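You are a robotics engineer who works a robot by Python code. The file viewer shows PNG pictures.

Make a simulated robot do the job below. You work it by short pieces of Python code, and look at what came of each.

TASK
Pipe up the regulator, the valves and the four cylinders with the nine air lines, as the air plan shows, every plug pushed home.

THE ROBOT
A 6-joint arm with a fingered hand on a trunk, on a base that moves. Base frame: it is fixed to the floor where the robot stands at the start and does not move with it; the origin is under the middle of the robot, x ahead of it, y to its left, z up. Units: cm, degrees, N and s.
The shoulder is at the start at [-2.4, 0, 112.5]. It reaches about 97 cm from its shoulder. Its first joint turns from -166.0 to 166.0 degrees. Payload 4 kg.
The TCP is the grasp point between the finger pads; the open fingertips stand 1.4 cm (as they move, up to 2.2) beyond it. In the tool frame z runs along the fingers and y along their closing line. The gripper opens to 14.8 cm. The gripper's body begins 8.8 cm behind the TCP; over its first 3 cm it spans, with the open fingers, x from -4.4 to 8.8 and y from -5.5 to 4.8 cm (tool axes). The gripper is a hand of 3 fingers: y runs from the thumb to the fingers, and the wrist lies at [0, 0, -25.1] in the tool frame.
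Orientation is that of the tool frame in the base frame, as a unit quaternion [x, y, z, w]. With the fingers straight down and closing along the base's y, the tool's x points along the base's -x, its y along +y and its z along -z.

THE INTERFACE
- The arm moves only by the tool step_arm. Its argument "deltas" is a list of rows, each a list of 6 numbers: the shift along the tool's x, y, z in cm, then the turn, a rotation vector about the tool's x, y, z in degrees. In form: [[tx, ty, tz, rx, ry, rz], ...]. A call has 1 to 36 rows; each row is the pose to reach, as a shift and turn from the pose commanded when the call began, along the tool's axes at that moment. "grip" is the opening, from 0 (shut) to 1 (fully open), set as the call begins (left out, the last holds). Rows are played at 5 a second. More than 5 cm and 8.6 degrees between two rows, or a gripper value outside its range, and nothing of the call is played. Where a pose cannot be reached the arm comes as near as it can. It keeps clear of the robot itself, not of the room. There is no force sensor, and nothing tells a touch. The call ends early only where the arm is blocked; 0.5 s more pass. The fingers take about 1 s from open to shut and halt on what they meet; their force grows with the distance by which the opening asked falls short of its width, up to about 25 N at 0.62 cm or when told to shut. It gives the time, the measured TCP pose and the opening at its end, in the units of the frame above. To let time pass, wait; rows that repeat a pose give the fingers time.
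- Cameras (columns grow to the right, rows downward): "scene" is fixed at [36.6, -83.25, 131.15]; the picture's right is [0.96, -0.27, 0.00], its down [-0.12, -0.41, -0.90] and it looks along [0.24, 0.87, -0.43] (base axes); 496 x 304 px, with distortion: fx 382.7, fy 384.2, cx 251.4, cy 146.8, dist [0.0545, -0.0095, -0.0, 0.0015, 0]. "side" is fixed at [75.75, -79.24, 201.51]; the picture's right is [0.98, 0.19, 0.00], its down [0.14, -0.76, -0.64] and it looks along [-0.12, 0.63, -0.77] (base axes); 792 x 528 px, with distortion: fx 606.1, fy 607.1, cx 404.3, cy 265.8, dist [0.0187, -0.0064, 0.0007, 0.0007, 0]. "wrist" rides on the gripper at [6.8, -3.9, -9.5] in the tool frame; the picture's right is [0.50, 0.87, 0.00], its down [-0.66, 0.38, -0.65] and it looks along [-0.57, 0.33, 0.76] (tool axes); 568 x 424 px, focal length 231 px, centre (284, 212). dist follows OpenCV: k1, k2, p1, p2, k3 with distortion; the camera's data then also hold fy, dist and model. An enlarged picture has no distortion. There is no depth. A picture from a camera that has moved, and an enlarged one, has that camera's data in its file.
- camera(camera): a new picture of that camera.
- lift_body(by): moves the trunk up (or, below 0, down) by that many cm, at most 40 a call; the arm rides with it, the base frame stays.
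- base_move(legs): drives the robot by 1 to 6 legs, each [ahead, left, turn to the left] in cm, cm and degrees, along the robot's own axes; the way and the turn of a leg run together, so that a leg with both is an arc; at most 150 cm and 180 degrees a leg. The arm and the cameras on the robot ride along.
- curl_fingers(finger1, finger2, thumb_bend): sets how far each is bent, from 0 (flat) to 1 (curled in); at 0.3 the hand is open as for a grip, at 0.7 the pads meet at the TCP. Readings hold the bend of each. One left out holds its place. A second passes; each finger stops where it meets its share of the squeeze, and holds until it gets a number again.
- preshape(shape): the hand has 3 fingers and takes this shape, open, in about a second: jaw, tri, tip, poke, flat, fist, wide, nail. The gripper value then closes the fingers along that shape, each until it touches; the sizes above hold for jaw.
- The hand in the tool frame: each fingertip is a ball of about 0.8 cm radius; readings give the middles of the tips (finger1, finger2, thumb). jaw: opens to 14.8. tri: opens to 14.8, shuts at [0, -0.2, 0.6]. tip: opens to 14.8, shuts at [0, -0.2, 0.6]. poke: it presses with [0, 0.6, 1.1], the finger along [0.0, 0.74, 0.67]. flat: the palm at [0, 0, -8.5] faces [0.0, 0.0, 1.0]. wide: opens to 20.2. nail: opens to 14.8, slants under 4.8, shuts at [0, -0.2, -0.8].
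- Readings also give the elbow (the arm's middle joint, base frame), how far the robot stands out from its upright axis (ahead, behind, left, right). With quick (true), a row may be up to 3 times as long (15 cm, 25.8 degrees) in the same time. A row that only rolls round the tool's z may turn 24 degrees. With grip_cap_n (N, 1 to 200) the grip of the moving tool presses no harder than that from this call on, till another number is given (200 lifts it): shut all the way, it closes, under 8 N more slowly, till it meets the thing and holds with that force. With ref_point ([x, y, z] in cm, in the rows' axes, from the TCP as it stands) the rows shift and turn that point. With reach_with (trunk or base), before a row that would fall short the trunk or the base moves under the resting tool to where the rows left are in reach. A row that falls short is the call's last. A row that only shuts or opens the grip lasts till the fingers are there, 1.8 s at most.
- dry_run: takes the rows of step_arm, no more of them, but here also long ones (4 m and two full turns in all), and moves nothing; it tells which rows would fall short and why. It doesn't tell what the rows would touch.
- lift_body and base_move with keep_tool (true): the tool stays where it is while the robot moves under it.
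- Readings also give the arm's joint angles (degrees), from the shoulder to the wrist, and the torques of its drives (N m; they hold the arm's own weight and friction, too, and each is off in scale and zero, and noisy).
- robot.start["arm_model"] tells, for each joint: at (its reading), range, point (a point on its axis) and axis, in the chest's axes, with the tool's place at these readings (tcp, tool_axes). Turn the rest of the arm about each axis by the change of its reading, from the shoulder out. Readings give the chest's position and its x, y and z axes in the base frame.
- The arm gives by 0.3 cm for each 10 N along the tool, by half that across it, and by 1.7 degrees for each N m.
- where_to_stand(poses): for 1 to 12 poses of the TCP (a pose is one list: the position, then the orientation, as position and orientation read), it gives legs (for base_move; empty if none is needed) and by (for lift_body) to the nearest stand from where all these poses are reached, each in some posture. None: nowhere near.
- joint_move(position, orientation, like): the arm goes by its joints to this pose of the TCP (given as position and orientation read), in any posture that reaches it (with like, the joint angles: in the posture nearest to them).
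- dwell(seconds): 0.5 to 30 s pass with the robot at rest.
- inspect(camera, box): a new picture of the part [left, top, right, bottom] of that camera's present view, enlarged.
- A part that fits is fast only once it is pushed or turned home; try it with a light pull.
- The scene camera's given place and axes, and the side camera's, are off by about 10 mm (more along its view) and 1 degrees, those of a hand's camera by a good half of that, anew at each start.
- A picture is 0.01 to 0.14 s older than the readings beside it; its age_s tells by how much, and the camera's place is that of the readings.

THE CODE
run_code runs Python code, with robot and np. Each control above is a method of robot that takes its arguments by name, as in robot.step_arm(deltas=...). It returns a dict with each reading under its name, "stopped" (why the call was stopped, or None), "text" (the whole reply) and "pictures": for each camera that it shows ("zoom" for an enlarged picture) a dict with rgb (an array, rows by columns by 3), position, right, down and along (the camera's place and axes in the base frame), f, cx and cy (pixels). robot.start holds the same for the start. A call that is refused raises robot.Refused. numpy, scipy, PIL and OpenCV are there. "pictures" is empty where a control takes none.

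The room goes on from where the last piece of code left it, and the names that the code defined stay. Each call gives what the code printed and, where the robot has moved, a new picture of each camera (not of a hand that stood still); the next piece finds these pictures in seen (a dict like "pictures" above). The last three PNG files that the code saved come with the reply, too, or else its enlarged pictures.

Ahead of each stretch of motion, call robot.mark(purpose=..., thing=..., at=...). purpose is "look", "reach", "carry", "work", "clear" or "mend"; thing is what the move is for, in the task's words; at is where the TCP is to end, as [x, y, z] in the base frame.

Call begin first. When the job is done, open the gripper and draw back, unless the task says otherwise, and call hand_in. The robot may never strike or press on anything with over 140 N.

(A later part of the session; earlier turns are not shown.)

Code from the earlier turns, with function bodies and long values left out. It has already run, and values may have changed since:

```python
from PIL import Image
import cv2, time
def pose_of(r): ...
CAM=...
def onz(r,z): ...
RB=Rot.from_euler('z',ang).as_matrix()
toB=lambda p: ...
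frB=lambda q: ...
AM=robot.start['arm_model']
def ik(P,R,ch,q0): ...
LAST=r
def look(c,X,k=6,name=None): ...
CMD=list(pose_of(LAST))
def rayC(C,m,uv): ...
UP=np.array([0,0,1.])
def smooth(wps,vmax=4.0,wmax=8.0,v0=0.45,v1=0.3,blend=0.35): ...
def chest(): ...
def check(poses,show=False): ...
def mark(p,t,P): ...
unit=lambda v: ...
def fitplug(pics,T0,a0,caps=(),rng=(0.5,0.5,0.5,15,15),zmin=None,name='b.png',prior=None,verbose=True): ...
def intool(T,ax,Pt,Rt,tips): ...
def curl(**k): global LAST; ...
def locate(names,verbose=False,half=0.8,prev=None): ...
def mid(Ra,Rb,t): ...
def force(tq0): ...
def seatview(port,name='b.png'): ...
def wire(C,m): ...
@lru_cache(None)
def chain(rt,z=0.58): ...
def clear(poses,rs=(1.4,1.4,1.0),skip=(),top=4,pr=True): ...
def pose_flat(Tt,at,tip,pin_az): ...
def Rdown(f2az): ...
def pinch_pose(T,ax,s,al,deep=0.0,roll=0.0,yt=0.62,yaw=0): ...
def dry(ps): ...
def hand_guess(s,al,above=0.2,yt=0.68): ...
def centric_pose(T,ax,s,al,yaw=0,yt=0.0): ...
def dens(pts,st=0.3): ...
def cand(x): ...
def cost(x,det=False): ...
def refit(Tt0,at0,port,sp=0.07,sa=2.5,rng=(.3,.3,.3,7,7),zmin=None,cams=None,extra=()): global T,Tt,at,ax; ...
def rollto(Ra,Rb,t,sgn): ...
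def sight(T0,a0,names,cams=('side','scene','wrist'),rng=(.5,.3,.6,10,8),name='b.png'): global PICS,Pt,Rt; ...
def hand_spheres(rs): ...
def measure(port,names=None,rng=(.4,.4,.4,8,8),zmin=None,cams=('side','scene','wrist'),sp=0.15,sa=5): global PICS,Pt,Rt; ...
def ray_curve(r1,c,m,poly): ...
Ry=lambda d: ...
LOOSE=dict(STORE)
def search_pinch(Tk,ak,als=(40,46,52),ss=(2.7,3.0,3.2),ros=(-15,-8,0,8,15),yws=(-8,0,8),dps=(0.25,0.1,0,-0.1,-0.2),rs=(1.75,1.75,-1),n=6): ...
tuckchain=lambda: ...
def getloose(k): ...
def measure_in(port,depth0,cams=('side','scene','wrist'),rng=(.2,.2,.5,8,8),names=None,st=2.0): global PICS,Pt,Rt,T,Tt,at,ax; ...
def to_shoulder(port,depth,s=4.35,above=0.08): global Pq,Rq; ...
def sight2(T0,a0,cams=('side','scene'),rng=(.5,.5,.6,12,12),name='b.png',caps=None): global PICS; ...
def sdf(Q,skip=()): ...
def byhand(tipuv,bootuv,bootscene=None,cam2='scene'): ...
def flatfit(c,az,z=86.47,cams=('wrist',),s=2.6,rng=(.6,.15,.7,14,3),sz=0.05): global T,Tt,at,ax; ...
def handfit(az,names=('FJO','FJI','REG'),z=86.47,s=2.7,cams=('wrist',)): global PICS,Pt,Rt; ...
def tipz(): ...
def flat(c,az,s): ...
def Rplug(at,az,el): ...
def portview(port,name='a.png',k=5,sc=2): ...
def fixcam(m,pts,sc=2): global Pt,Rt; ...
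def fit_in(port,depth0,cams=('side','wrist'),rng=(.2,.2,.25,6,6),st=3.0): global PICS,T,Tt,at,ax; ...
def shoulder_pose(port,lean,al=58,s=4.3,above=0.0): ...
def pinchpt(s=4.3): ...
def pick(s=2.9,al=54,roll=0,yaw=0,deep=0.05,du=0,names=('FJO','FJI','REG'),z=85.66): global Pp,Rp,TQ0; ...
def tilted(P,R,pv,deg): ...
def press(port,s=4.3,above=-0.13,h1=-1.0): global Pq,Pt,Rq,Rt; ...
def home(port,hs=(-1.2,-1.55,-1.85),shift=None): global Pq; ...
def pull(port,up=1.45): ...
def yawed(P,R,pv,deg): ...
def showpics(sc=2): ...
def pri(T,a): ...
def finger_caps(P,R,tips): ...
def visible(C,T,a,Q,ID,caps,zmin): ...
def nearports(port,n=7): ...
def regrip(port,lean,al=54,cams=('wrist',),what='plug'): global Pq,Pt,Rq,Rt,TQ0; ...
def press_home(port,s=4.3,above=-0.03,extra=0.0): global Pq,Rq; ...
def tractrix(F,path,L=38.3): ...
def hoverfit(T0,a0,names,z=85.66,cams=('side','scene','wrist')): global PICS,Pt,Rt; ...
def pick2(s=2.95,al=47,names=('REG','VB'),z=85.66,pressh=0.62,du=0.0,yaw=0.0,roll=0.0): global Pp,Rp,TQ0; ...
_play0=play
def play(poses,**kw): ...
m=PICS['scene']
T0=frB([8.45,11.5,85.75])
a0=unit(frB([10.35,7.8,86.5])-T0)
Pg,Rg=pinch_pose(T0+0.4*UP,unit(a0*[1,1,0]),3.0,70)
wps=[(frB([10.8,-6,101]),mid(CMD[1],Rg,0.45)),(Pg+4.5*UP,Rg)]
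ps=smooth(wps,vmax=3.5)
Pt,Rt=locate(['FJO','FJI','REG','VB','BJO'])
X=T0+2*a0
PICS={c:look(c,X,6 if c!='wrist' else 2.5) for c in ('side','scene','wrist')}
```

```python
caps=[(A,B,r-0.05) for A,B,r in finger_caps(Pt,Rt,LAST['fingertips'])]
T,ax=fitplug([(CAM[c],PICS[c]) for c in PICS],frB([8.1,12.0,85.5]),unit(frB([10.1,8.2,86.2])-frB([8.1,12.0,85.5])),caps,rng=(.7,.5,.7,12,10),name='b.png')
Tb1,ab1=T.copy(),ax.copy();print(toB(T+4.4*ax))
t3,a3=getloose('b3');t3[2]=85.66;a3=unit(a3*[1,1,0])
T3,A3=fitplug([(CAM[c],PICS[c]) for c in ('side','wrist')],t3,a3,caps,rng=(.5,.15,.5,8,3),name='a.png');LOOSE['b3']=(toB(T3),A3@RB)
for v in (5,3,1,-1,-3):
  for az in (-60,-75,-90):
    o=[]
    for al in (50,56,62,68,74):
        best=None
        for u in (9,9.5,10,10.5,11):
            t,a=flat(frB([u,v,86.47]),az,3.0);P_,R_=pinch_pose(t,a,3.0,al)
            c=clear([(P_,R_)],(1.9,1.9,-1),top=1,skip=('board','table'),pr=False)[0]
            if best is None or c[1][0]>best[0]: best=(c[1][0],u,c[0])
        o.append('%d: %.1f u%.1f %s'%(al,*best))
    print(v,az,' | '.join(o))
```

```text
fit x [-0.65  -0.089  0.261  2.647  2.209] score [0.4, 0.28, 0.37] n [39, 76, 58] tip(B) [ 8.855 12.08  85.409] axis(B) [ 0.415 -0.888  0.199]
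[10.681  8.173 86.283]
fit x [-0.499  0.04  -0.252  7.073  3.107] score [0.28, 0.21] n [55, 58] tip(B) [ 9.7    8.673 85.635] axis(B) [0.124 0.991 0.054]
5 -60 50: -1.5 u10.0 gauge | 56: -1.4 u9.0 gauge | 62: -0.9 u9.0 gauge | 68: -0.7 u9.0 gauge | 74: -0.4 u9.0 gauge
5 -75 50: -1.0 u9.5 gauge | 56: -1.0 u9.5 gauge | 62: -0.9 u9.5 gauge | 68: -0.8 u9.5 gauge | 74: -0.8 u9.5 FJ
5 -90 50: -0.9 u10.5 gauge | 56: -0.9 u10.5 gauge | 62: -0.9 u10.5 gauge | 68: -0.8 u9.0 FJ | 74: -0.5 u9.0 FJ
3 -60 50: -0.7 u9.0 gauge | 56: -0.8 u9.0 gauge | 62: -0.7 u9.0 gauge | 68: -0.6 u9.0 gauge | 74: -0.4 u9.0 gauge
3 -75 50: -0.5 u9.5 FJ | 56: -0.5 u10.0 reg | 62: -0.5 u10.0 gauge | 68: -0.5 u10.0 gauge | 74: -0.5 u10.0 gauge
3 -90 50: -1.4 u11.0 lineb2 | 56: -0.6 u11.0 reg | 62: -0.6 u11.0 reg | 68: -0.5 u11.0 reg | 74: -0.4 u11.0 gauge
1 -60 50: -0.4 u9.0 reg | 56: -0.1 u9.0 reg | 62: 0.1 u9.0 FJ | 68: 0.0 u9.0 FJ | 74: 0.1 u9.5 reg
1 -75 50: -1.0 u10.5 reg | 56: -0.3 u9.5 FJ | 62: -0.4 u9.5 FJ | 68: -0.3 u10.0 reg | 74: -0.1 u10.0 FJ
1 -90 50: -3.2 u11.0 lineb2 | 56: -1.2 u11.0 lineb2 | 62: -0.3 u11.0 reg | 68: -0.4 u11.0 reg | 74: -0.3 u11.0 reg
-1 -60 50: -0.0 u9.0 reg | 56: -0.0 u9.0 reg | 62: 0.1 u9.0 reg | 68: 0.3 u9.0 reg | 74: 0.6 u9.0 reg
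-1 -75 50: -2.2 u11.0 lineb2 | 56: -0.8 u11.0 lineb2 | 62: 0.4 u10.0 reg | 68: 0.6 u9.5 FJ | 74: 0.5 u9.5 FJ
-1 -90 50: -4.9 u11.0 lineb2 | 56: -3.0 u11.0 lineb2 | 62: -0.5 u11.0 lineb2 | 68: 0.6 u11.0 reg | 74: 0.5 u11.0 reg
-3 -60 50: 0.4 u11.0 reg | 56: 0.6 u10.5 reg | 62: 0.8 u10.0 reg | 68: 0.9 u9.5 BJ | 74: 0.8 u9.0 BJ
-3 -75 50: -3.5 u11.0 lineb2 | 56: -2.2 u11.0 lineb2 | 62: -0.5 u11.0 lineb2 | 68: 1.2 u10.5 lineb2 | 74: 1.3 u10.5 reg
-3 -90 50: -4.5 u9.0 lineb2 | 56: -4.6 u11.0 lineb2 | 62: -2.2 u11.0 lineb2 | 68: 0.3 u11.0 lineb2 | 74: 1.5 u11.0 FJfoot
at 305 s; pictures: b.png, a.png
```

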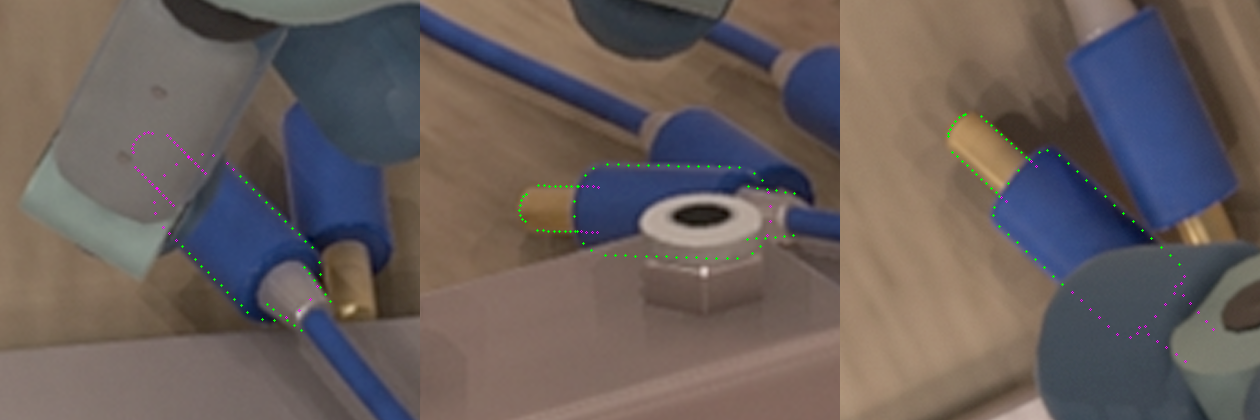

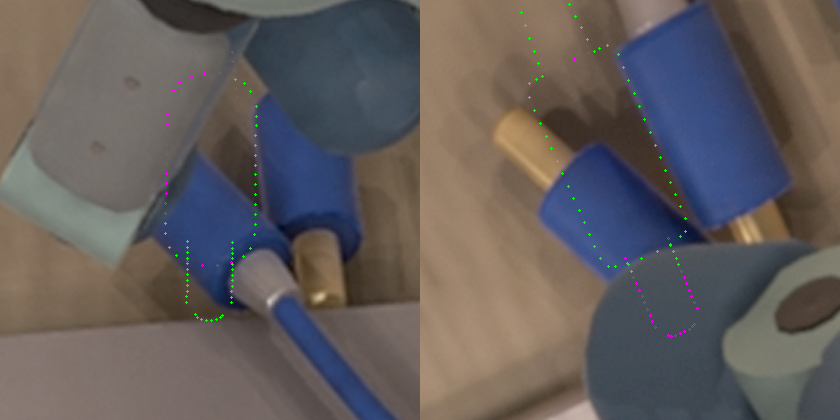

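```python
def fitflat(k,t,az,cams,rng=(.5,.15,.5,8,3),name='a.png',z=85.66):
    a0=RB@np.array([np.cos(np.radians(az)),np.sin(np.radians(az)),0]);T0=frB([t[0],t[1],z])
    caps=[(A,B,r-0.05) for A,B,r in finger_caps(Pt,Rt,LAST['fingertips'])]
    T_,a_=fitplug([(CAM[c],PICS[c]) for c in cams],T0,a0,caps,rng=rng,name=name,prior=lambda T,a:0.5*(((T+2.4*a)[2]-z)/.05)**2+0.5*(np.degrees(a[2])/1.5)**2)
    LOOSE[k]=(toB(T_),a_@RB);return T_,a_
T3,A3=fitflat('b3',(11.3,8.7),90,('side','wrist'))
T4,A4=fitflat('b4',(13.9,9.3),90,('side','wrist'),name='b.png')
LOOSE['b1']=(toB(Tb1),ab1@RB)
for al in (75,82,90):
  for s in (4.3,4.7):
    P_,R_=pinch_pose(T3,-unit(A3*[1,1,0]),-s,al,deep=-0.15);print(al,s,toB(P_),ik(P_,R_,chest(),np.array(LAST['joint angles']))[0].round());clear([(P_,R_)],(1.75,1.75,-1),top=4,skip=('table','looseb3'))
for al in (56,62,68,74):
  for s in (2.7,2.95):
    P_,R_=pinch_pose(Tb1,ab1,s,al-11.5,deep=-0.1);print(al,s,toB(P_));clear([(P_,R_)],(1.75,1.75,-1),top=5,skip=('looseb1','looseb3'))
```

```text
fit x [-0.036 -0.009 -0.196  1.569 -0.057] score [0.41, 0.33] n [61, 73] tip(B) [11.231  8.505 85.652] axis(B) [ 0.027  1.    -0.001]
fit x [ 0.004 -0.025 -0.     1.123  0.443] score [0.46, 0.35] n [59, 88] tip(B) [13.88   9.3   85.626] axis(B) [0.02  1.    0.008]
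75 4.3 [11.361 13.267 86.465] [-13.  35.   0. 106.  25.  31.  83.]
clear: f1d-looseb4 -0.74 @0 | f2d-looseb1 -0.32 @0 | f1d-loosered 1.51 @0 | f1m-board 2.18 @0
75 4.7 [11.372 13.667 86.465] [-14.  35.   0. 106.  25.  31.  84.]
clear: f1d-looseb4 -0.74 @0 | f2d-looseb1 -0.14 @0 | f1d-loosered 1.39 @0 | f1m-board 2.52 @0
82 4.3 [11.363 13.344 86.403] [-17.  35.   0. 104.  10.  32. 100.]
clear: f1d-looseb4 -0.66 @0 | f2d-looseb1 -0.22 @0 | f1d-loosered 1.54 @0 | f1d-board 2.47 @0
82 4.7 [11.374 13.744 86.403] [-17.  35.   0. 104.  10.  32. 100.]
clear: f1d-looseb4 -0.66 @0 | f2d-looseb1 -0.03 @0 | f1d-loosered 1.44 @0 | f1m-board 2.83 @0
90 4.3 [11.365 13.423 86.322] [-21.  36.   0. 101.  -5.  36. 116.]
clear: f1d-looseb4 -0.58 @0 | f2d-looseb1 -0.16 @0 | f1d-loosered 1.56 @0 | f1d-board 2.71 @0
90 4.7 [11.376 13.823 86.322] [-21.  36.   0. 101.  -5.  36. 116.]
clear: f1d-looseb4 -0.57 @0 | f2d-looseb1 0.11 @0 | f1d-loosered 1.49 @0 | f1d-board 3.08 @0
56 2.7 [ 9.873  9.902 86.821]
clear: f2d-board -0.59 @0 | f1d-looseb4 -0.10 @0 | f1dT-table -0.03 @0 | f1p-knob 0.01 @0 | f1p-reg 0.07 @0
56 2.95 [ 9.977  9.68  86.871]
clear: f2d-board -0.56 @0 | f1p-knob -0.16 @0 | f1p-reg -0.13 @0 | f1d-looseb4 -0.05 @0 | f1dT-table 0.02 @0
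62 2.7 [ 9.839  9.975 86.794]
clear: f2d-board -0.53 @0 | f1dT-table -0.01 @0 | f1d-looseb4 0.06 @0 | f1p-reg 0.57 @0 | f1p-knob 0.76 @0
62 2.95 [ 9.943  9.753 86.843]
clear: f2d-board -0.50 @0 | f1dT-table 0.04 @0 | f1d-looseb4 0.10 @0 | f1p-reg 0.36 @0 | f1p-knob 0.55 @0
68 2.7 [ 9.806 10.044 86.758]
clear: f2d-board -0.48 @0 | f1dT-table 0.01 @0 | f1d-looseb4 0.22 @0 | f1p-reg 1.13 @0 | f1p-knob 1.60 @0
68 2.95 [ 9.91   9.822 86.808]
clear: f2d-board -0.45 @0 | f1dT-table 0.06 @0 | f1d-looseb4 0.24 @0 | f1p-reg 0.93 @0 | f1p-knob 1.40 @0
74 2.7 [ 9.776 10.11  86.714]
clear: f2d-board -0.42 @0 | f1dT-table 0.03 @0 | f1d-looseb4 0.37 @0 | f1p-reg 1.72 @0 | f1p-knob 2.39 @0
74 2.95 [ 9.88   9.888 86.764]
clear: f2dT-board -0.44 @0 | f1dT-table 0.08 @0 | f1d-looseb4 0.38 @0 | f1p-reg 1.53 @0 | f1p-knob 2.16 @0
at 305 s; pictures: a.png, b.png
```

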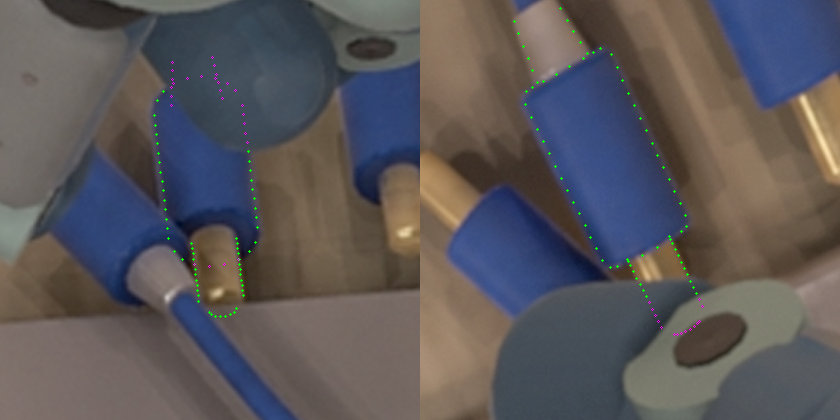

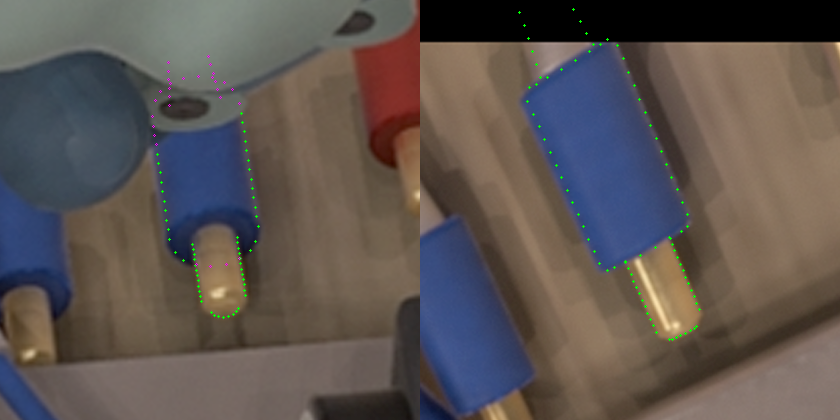

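```python
print(np.round(chain(1.75),2),np.round(chain(1.3),2))
for az in (-55,-45,-35):
  for v in (7,6,5):
    o=[]
    for al in (54,62,70):
        best=None
        for u in np.arange(4,11,.5):
            t,a=flat(frB([u,v,86.47]),az,3.0);P_,R_=pinch_pose(t,a,3.0,al,deep=-0.2)
            c=clear([(P_,R_)],(1.75,1.75,-1),top=1,skip=('board','table','looseb1'),pr=False)[0]
            if best is None or c[1][0]>best[0]: best=(c[1][0],u,c[1][1]+c[0])
        o.append('%d: %.1f u%.1f %s'%(al,*best))
    print(az,v,' | '.join(o))
```

```text
[[ 3.7  -9.35]
 [ 4.75 -4.  ]
 [ 3.39 -0.89]
 [ 1.75  0.58]] [[ 3.7  -9.35]
 [ 4.41 -3.95]
 [ 2.95 -0.88]
 [ 1.3   0.58]]
-55 7 54: 0.0 u8.5 f1mgauge | 62: 0.2 u9.0 f1mreg | 70: 0.4 u9.0 f2mFJ
-55 6 54: -0.5 u8.0 f1mgauge | 62: -0.1 u8.5 f1mgauge | 70: 0.2 u9.0 f1mgauge
-55 5 54: -0.5 u8.0 f2dFJ | 62: -0.6 u8.5 f1mgauge | 70: -0.2 u8.5 f2mFJ
-45 7 54: 0.4 u8.0 f1pknob | 62: 0.5 u8.5 f1dlooseb3 | 70: 0.6 u8.5 f1dlooseb3
-45 6 54: 0.1 u8.0 f1mgauge | 62: 0.6 u8.5 f2mFJ | 70: 0.6 u9.0 f1mreg
-45 5 54: -0.5 u7.5 f2dFJ | 62: -0.1 u8.0 f2dFJ | 70: 0.4 u8.5 f2dFJ
-35 7 54: 0.5 u7.5 f2dFJfoot | 62: 0.5 u8.0 f1dlooseb3 | 70: 0.7 u8.0 f1dlooseb3
-35 6 54: 0.3 u8.0 f1pknob | 62: 0.9 u8.5 f1dlooseb3 | 70: 1.0 u8.5 f1dlooseb3
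-35 5 54: 0.1 u8.0 f1pknob | 62: 0.5 u8.5 f1mgauge | 70: 0.9 u8.5 f2dFJ
at 305 s; pictures: none, as the robot has not moved
```

```python
off=Pt-CMD[0];a_=unit(ab1*[1,1,0]);c=Tb1+4.3*ab1
Pp,Rp=pinch_pose(c-4.3*a_,a_,4.3,62,0,0,0.45,4);Pp=Pp-off
tz=np.mean([(Rp@np.array(t))[2] for t in LAST['fingertips'][:2]]);Pp[2]=86.47+0.21-0.35-tz-off[2]
ps=smooth([(Pp+1.6*UP,Rp),(Pp,Rp)],vmax=2);print(check(ps));clear(ps,(1.75,1.75,-1),top=6,skip=('looseb1',))
TQ0=list(LAST['joint torques'])
play(ps);print(force(TQ0),tipz())
curl(finger1=0.76,finger2=0.76,thumb_bend=0.98);print(force(TQ0),tipz())
Pt,Rt=locate(['FJI','REG','VB','FJO'])
X=Tb1+3*ab1;PICS={c:look(c,X,6 if c!='wrist' else 3) for c in ('side','scene','wrist')};showpics()
```

```text
rows 4 ik err 0.00 min [-6. 33.  0. 97. 27. 50. 41.] max [ -3.  40.   0. 101.  31.  54.  48.] end [-3. 40.  0. 97. 31. 53. 41.]
True
clear: f1p-knob -0.42 @3 | f2dT-board -0.22 @3 | f1m-reg -0.14 @3 | f1dT-looseb3 0.03 @3 | f1dT-table 0.52 @3 | f1d-looseb4 0.69 @3
t 306.3 stopped None TCP(B) [10.248  8.462 87.5  ] err [-0.291  0.028  0.173] [-0.29  -0.058  0.264] gap 3.24
  tips [[1.51, 0.76, 0.61], [-1.36, 0.54, 0.56], [-0.03, 2.66, -3.36]] q [-3.3, 39.1, 0.0, 97.5, 31.0, 53.0, 41.6] tq [1.97, -18.11, -0.01, -5.89, -0.21, -1.02, 0.26]
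[-2.053  1.866  5.313] [86.6  86.76]
t 307.5 None bend [0.71, 0.71, 1.0] tips [[0.73, 0.28, 0.24], [-0.6, 0.24, 0.32], [-0.04, 2.67, -3.67]] err [-0.296  0.113  0.043] tq [1.28, -20.48, -0.27, -6.28, 0.1, -0.21, 0.18]
[-0.702  1.365 -0.154] [87.03 86.97]
seen []
true-cmd [-0.133 -0.09  -0.049] [-0.182  0.028 -0.024]
at 308 s; pictures: scene, wrist, side, a.png, b.png, c.png
```

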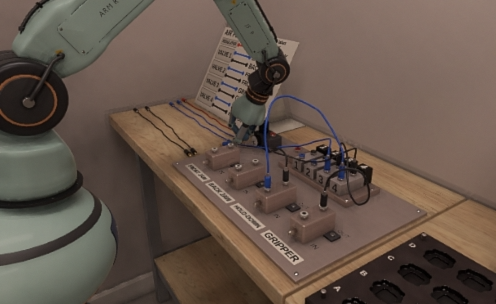

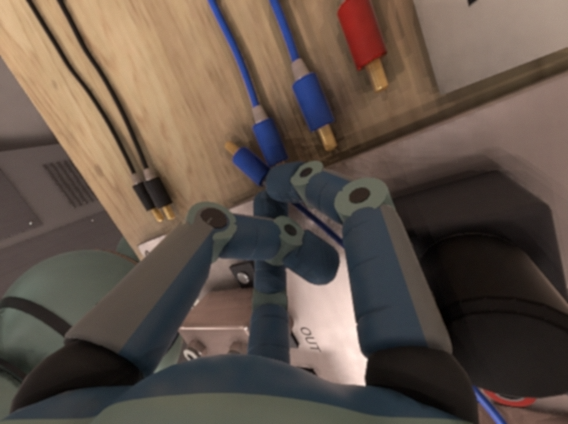

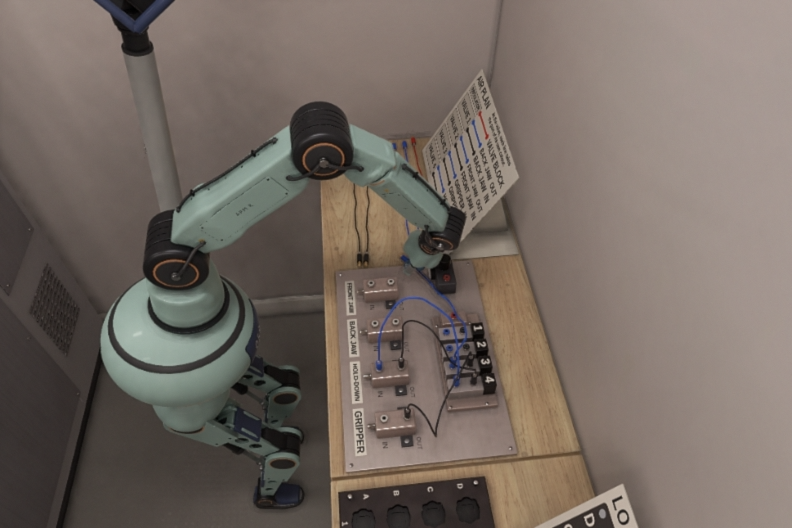

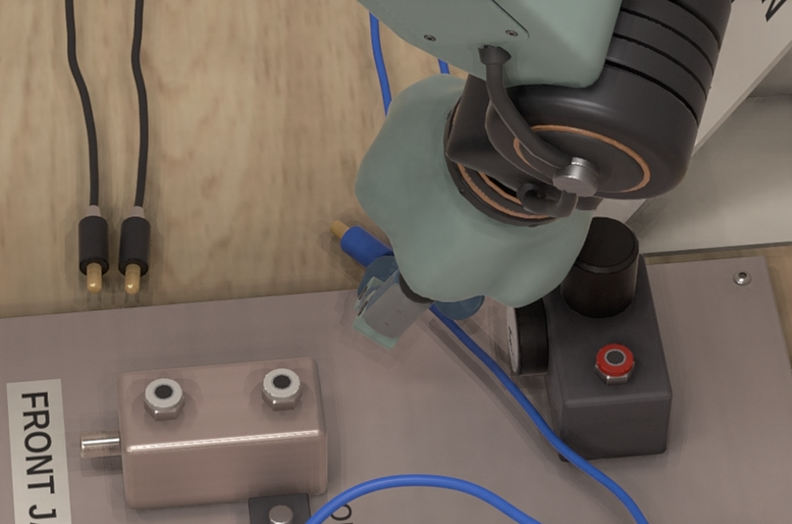

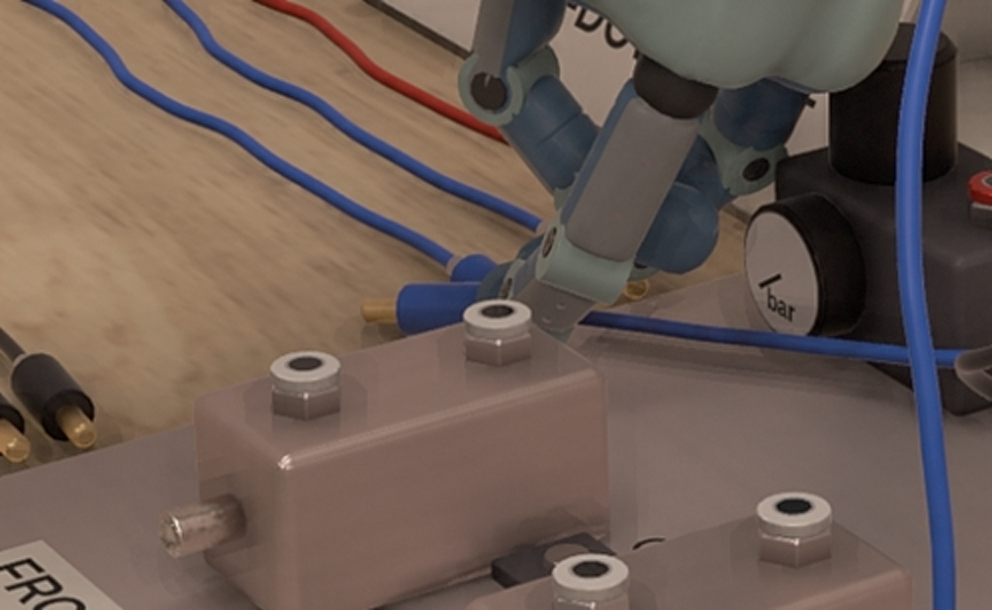

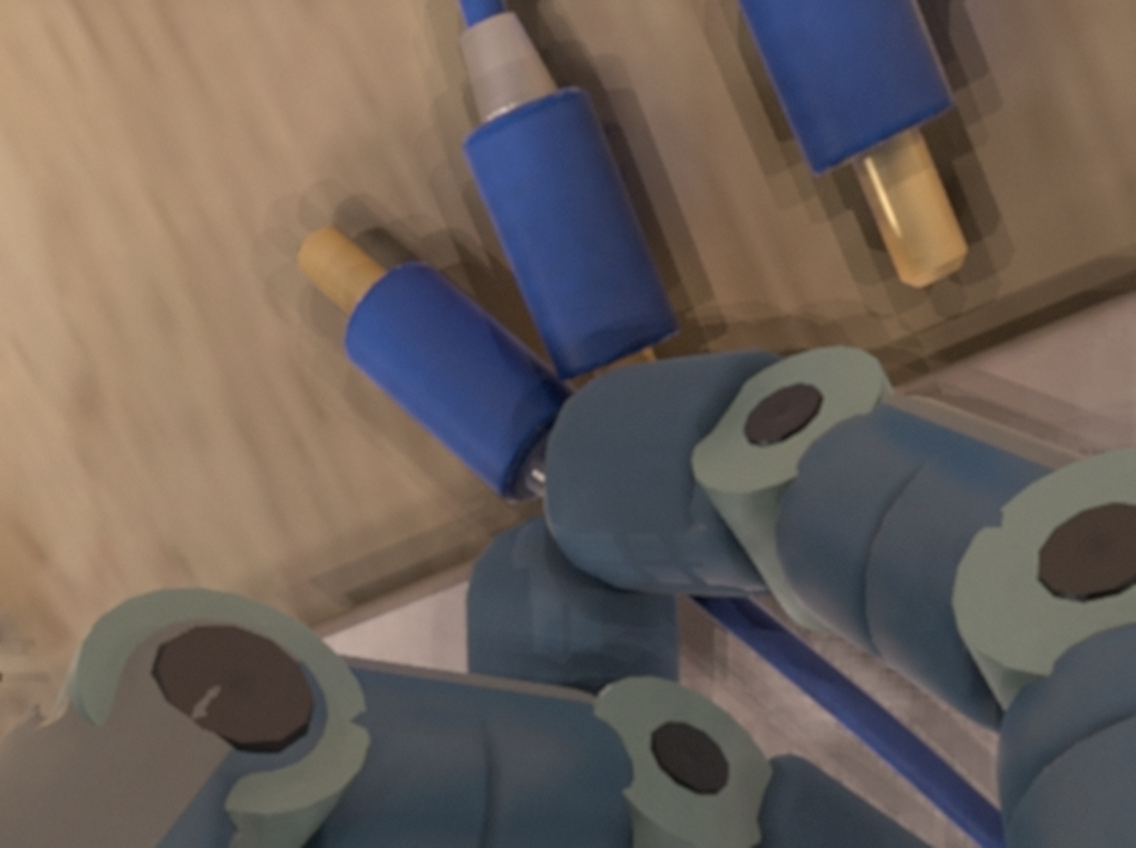

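```python
Pt,Rt=locate(['FJI','REG','VB','FJO','S1','L1','L2']);
caps=[(A,B,r-0.05) for A,B,r in finger_caps(Pt,Rt,LAST['fingertips'])]
T,ax=fitplug([(CAM[c],PICS[c]) for c in PICS],Tb1,ab1,caps,rng=(.9,.6,.6,14,12),name='b.png');print(toB(T+4.4*ax));intool(T,ax,Pt,Rt,LAST['fingertips'])
a_=unit(ax*[1,1,0]);c=T+4.2*ax
for al in (66,70,74):
  for yw in (-6,0,6):
    P_,R_=pinch_pose(c-4.2*a_,a_,4.2,al,-0.2,0,0.45,yw);print(al,yw,end=' ');clear([(P_,R_)],(1.75,1.75,-1),top=4,skip=('looseb1','board','table'))
```

```text
seen []
true-cmd [-0.133 -0.09  -0.049] [-0.182  0.028 -0.024]
fit x [ 0.631  0.187 -0.482 -7.908  0.25 ] score [0.32, 0.3, 0.27] n [57, 61, 67] tip(B) [ 7.923 12.194 85.494] axis(B) [ 0.535 -0.821  0.201]
[10.276  8.582 86.378]
tip in tool [-0.298 -3.207  3.714] axis [ 0.069  0.77  -0.634] alpha 50.62942583905147
  s 4.96 dist 0.83 x 0.69 above 0.46
  s 4.79 dist 0.76 x -0.63 above 0.43
  s 9.23 dist 2.00 x -0.38 above 1.96
66 -6 clear: f1dT-looseb3 -0.33 @0 | f1m-reg 0.33 @0 | f1p-knob 0.56 @0 | f1d-looseb4 0.67 @0
66 0 clear: f1dT-looseb3 -0.36 @0 | f1d-looseb4 0.54 @0 | f1p-reg 0.80 @0 | f1p-knob 0.84 @0
66 6 clear: f1dT-looseb3 -0.42 @0 | f1d-looseb4 0.49 @0 | thdT-gauge 1.03 @0 | f1p-knob 1.20 @0
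70 -6 clear: f1dT-looseb3 -0.30 @0 | f1m-reg 0.60 @0 | f1d-looseb4 0.73 @0 | f1p-knob 1.05 @0
70 0 clear: f1dT-looseb3 -0.33 @0 | f1d-looseb4 0.62 @0 | f1m-reg 1.12 @0 | f1p-knob 1.34 @0
70 6 clear: f1dT-looseb3 -0.39 @0 | f1d-looseb4 0.58 @0 | thdT-gauge 1.28 @0 | f1p-reg 1.62 @0
74 -6 clear: f1dT-looseb3 -0.28 @0 | f1d-looseb4 0.79 @0 | f1m-reg 0.90 @0 | f1p-knob 1.56 @0
74 0 clear: f1dT-looseb3 -0.30 @0 | f1d-looseb4 0.70 @0 | f1m-reg 1.40 @0 | thdT-gauge 1.71 @0
74 6 clear: f1dT-looseb3 -0.37 @0 | f1d-looseb4 0.66 @0 | thdT-gauge 1.56 @0 | f1m-reg 1.92 @0
at 308 s; pictures: b.png
```

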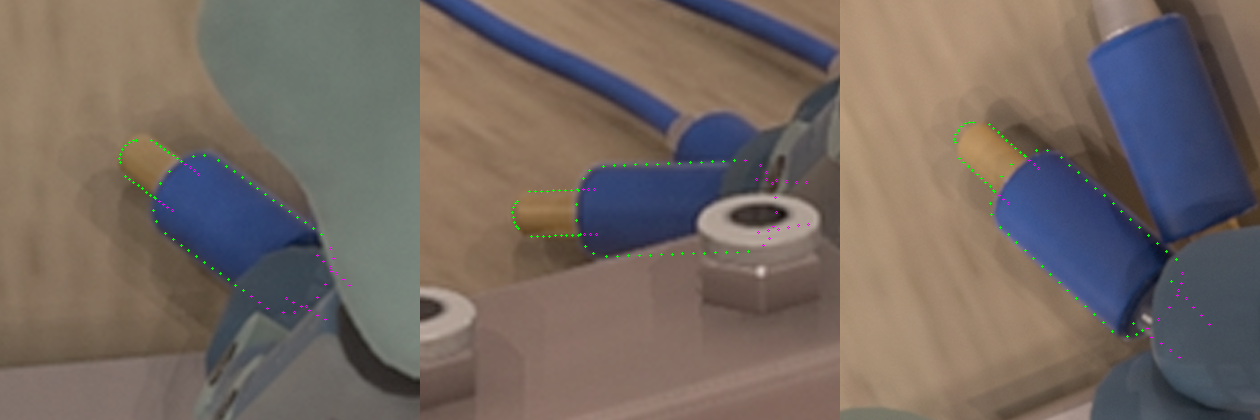

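```python
Tb1,ab1=T.copy(),ax.copy();a_=unit(ab1*[1,1,0]);c=Tb1+4.55*ab1
off=RB@np.array([0.05,-0.1,0.0])
Pp,Rp=pinch_pose(c-4.3*a_,a_,4.3,70,0,0,0.45,0);Pp=Pp-off
tz=np.mean([(Rp@np.array(t))[2] for t in ([1.45,.86,.6],[-1.45,.86,.6])]);Pp[2]=86.47+0.21-0.62-tz
ps=[(mid_P,mid(CMD[1],Rp,t)) for mid_P,t in ((Pp+0.75*UP,0.6),(Pp+0.6*UP,1),(Pp+0.2*UP,1),(Pp,1))]
o=clear(ps,(1.75,1.75,-1),top=3,skip=('loose','board','table'));print(toB(CMD[0]),toB(Pp))
assert o[0][1][0]>0.2 or o[0][1][2]==0
mark('mend','second plug of the blue line: pinch its boot to draw it free',Pp)
curl(finger1=0.658,finger2=0.658)
play(ps);print(force(TQ0),tipz())
curl(finger1=0.76,finger2=0.76,thumb_bend=0.98);print(force(TQ0),tipz())
Pt,Rt=locate(['FJI','REG','VB','FJO','S1'])
X=Tb1+3*ab1;PICS={c:look(c,X,6 if c!='wrist' else 3) for c in ('side','scene','wrist')}
caps=[(A,B,r-0.05) for A,B,r in finger_caps(Pt,Rt,LAST['fingertips'])]
T,ax=fitplug([(CAM[c],PICS[c]) for c in PICS],Tb1,ab1,caps,rng=(.9,.6,.6,14,12),name='b.png');print(toB(T+4.4*ax));Tt,at=intool(T,ax,Pt,Rt,LAST['fingertips'])
```

```text
clear: f1m-reg 0.74 @0 | f1p-knob 0.78 @0 | thdT-gauge 1.22 @3
[10.539  8.434 87.327] [10.173  8.764 86.918]
t 308.8 None bend [0.63, 0.66, 1.0] tips [[1.77, 0.95, 0.64], [-1.48, 0.68, 0.45], [-0.04, 2.68, -3.74]] err [-0.395  0.269  0.143] tq [3.33, -18.47, -0.47, -6.49, -0.41, -1.0, 0.28]
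t 310.1 stopped None TCP(B) [10.043  8.681 87.12 ] err [-0.13  -0.083  0.202] [-0.189  0.161 -0.103] gap 3.16
  tips [[0.84, 0.52, 0.49], [-1.4, 0.18, 0.37], [-0.05, 2.68, -3.47]] q [-6.9, 37.1, 0.0, 99.8, 23.5, 47.1, 46.2] tq [0.47, -16.72, -0.15, -3.81, -0.32, -0.16, 0.02]
[1.296 0.959 7.337] [86.48 86.72]
t 311.6 None bend [0.74, 0.72, 1.0] tips [[0.28, -0.51, -0.02], [-0.59, -0.01, 0.23], [0.01, 2.62, -3.78]] err [-0.26  -0.064 -0.058] tq [0.23, -19.8, -0.1, -5.53, 0.19, 0.04, 0.07]
[ 0.408 -0.017  1.133] [87.05 86.65]
seen []
true-cmd [-0.239 -0.237 -0.137] [ 0.019  0.267 -0.045]
fit x [-0.331 -0.097 -0.512 14.35  11.48 ] score [0.25, 0.27, 0.19] n [57, 62, 72] tip(B) [ 8.233 12.848 85.083] axis(B) [ 0.288 -0.88   0.378]
[ 9.502  8.978 86.748]
tip in tool [ 0.936 -3.687  3.158] axis [-0.239  0.71  -0.663] alpha 48.50231483298234
  s 4.52 dist 0.46 x 0.42 above 0.15
  s 4.92 dist 0.52 x -0.35 above -0.36
  s 9.30 dist 1.54 x 1.30 above 0.75
at 313 s; pictures: scene, wrist, side, b.png
```

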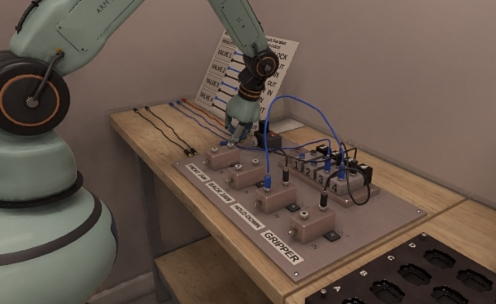

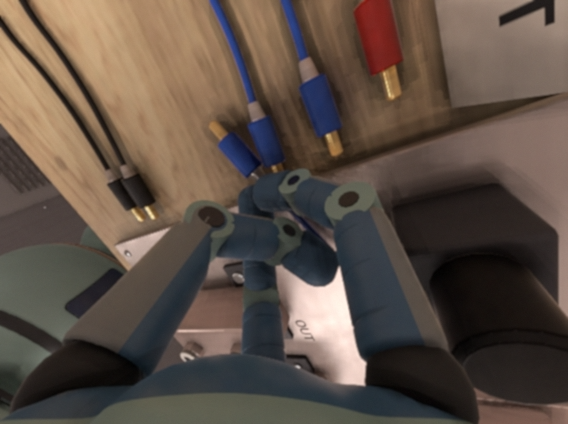

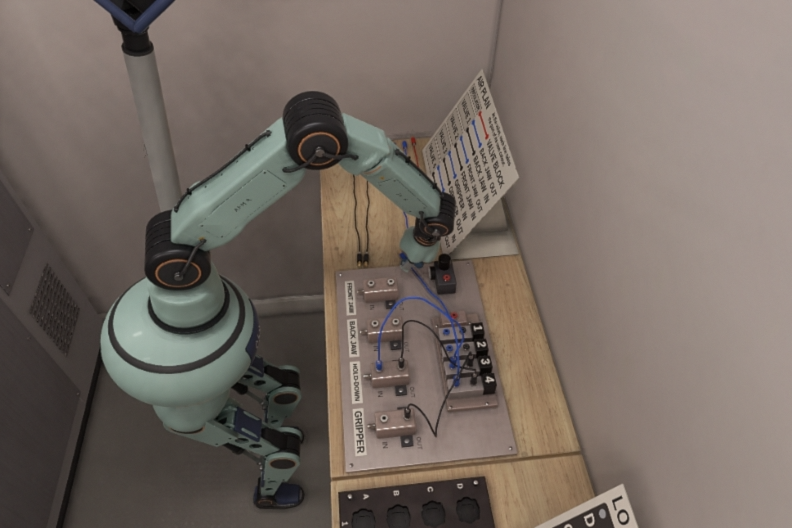

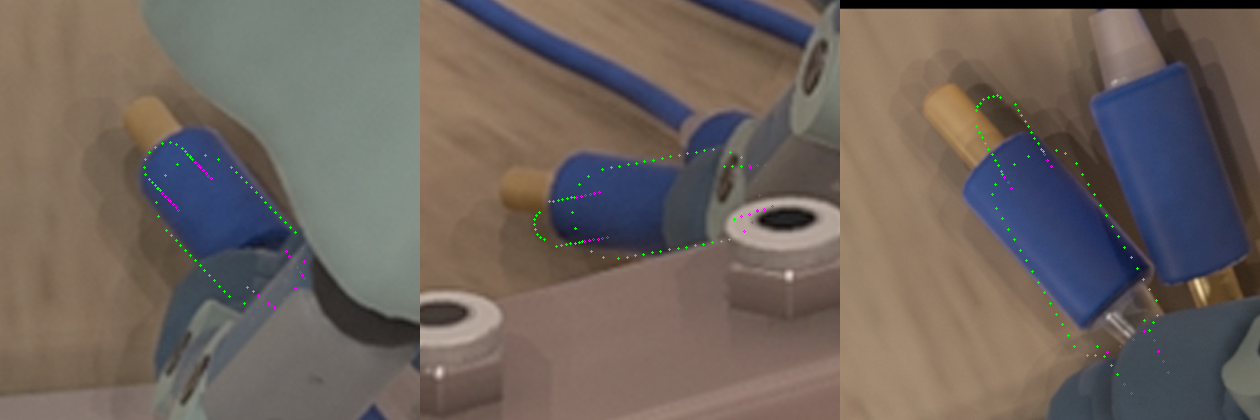

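```python
T0_=frB([8.0,12.9,86.0]);a0_=unit(frB([9.9,9.0,86.0])-T0_)
T,ax=fitplug([(CAM[c],PICS[c]) for c in PICS],T0_,a0_,caps,rng=(.7,.6,.7,14,12),name='a.png');print(toB(T+4.4*ax));Tt,at=intool(T,ax,Pt,Rt,LAST['fingertips'])
print([toB(Pt+Rt@np.array(t)) for t in LAST['fingertips']])
m=look('wrist',T+5.5*ax,3);Image.fromarray(cv2.resize((255*(m['rgb']/255.)**0.6).astype('u1'),None,fx=2,fy=2,interpolation=cv2.INTER_CUBIC)).save('c.png')
m=look('scene',T+5.5*ax,6);Image.fromarray(cv2.resize((255*(m['rgb']/255.)**0.6).astype('u1'),None,fx=2,fy=2,interpolation=cv2.INTER_CUBIC)).save('b.png')
```

```text
fit x [ 0.02  -0.248 -0.35   4.118  7.626] score [0.26, 0.29, 0.32] n [64, 69, 77] tip(B) [ 7.911 13.231 85.595] axis(B) [ 0.369 -0.92   0.132]
[ 9.535  9.183 86.174]
tip in tool [ 0.873 -4.329  2.85 ] axis [-0.193  0.868 -0.458] alpha 62.73825638462742
  s 4.74 dist 0.82 x 0.32 above 0.74
  s 5.23 dist 0.55 x -0.46 above 0.30
  s 9.23 dist 2.78 x 0.92 above 2.57
[array([ 9.912,  9.076, 86.975]), array([ 9.39 ,  8.28 , 86.571]), array([12.002,  5.384, 89.426])]
at 313 s; pictures: a.png, c.png, b.png
```

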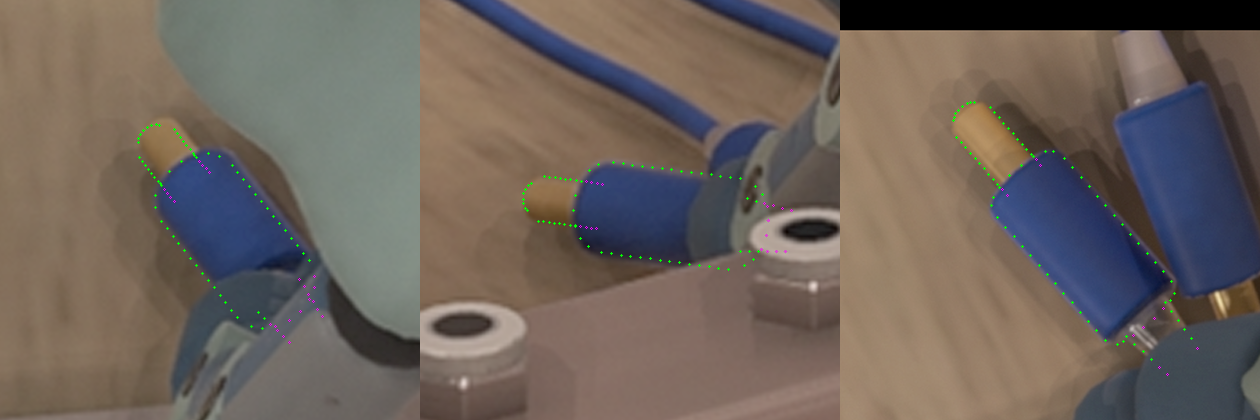

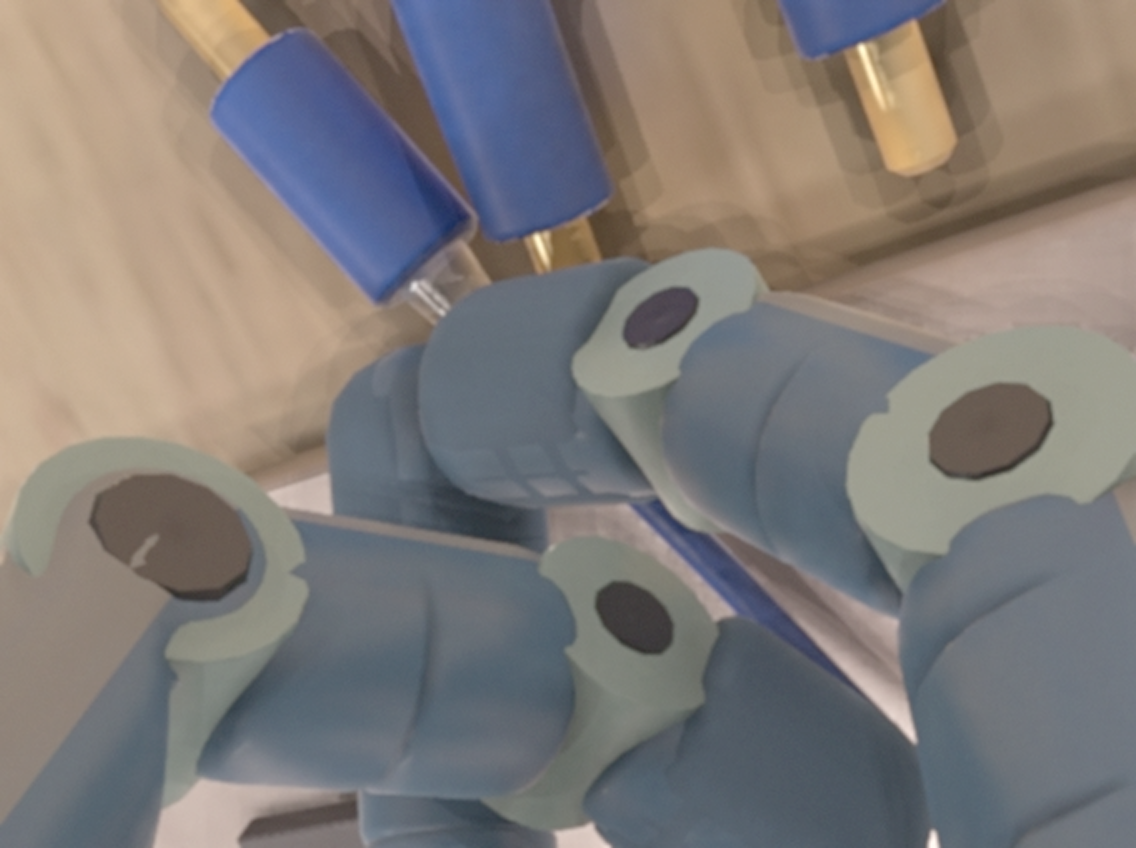

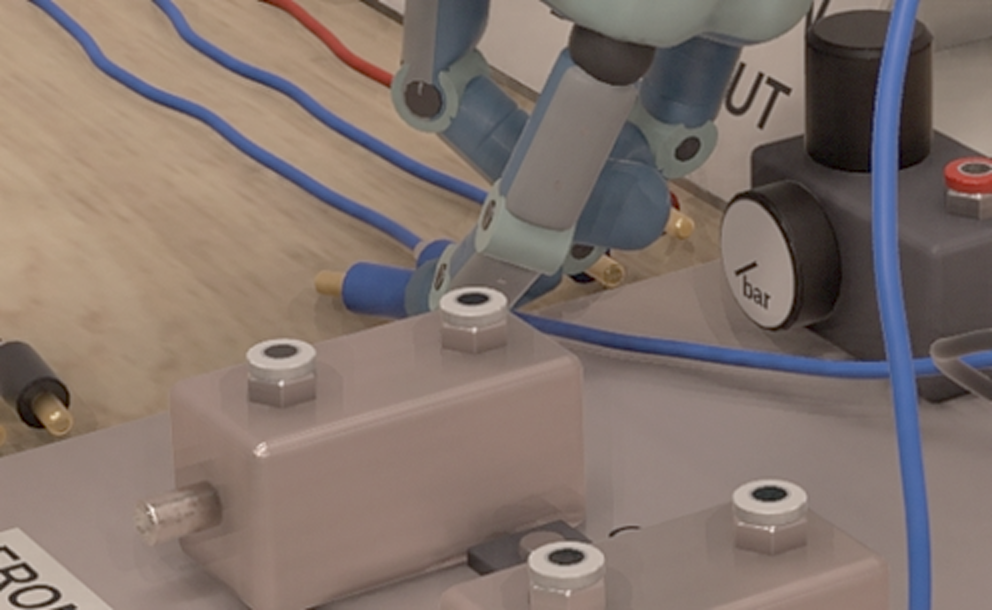

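```python
P0,R0=CMD[0].copy(),CMD[1].copy()
ps=[(P0+RB@np.array([-2.5*t,0.25*t,0.1*min(1,3*t)]),R0) for t in (0.2,0.5,0.8,1.0)]
o=clear(ps,(0.8,0.8,-1),top=3,skip=('loose','board','table'));assert o[0][1][0]>0.1
mark('mend','second plug of the blue line: draw it clear of its neighbour',ps[-1][0])
play(ps);print(force(TQ0),tipz())
Pt,Rt=locate(['FJI','REG','VB','FJO','S1'])
X=T+3*ax+RB@[-2,0,0];PICS={c:look(c,X,6 if c!='wrist' else 3) for c in ('side','scene','wrist')};showpics()
```

```text
clear: f1p-reg 1.23 @0 | f2p-FJ 1.53 @3 | f1p-knob 1.62 @0
t 313.8 stopped None TCP(B) [ 7.512  9.09  86.87 ] err [-0.161  0.076 -0.148] [-0.071  0.272  0.057] gap 3.09
  tips [[0.02, -0.22, -0.14], [-0.78, -0.57, 0.39], [0.0, 2.66, -3.68]] q [-7.6, 34.8, 0.0, 105.3, 24.9, 44.2, 45.0] tq [-0.07, -18.87, 0.02, -5.95, 0.14, 0.04, 0.06]
[ 0.318 -0.116  1.601] [87.08 86.7 ]
seen []
true-cmd [-0.218 -0.261 -0.153] [0.058 0.237 0.063]
at 314 s; pictures: scene, wrist, side, a.png, b.png, c.png
```

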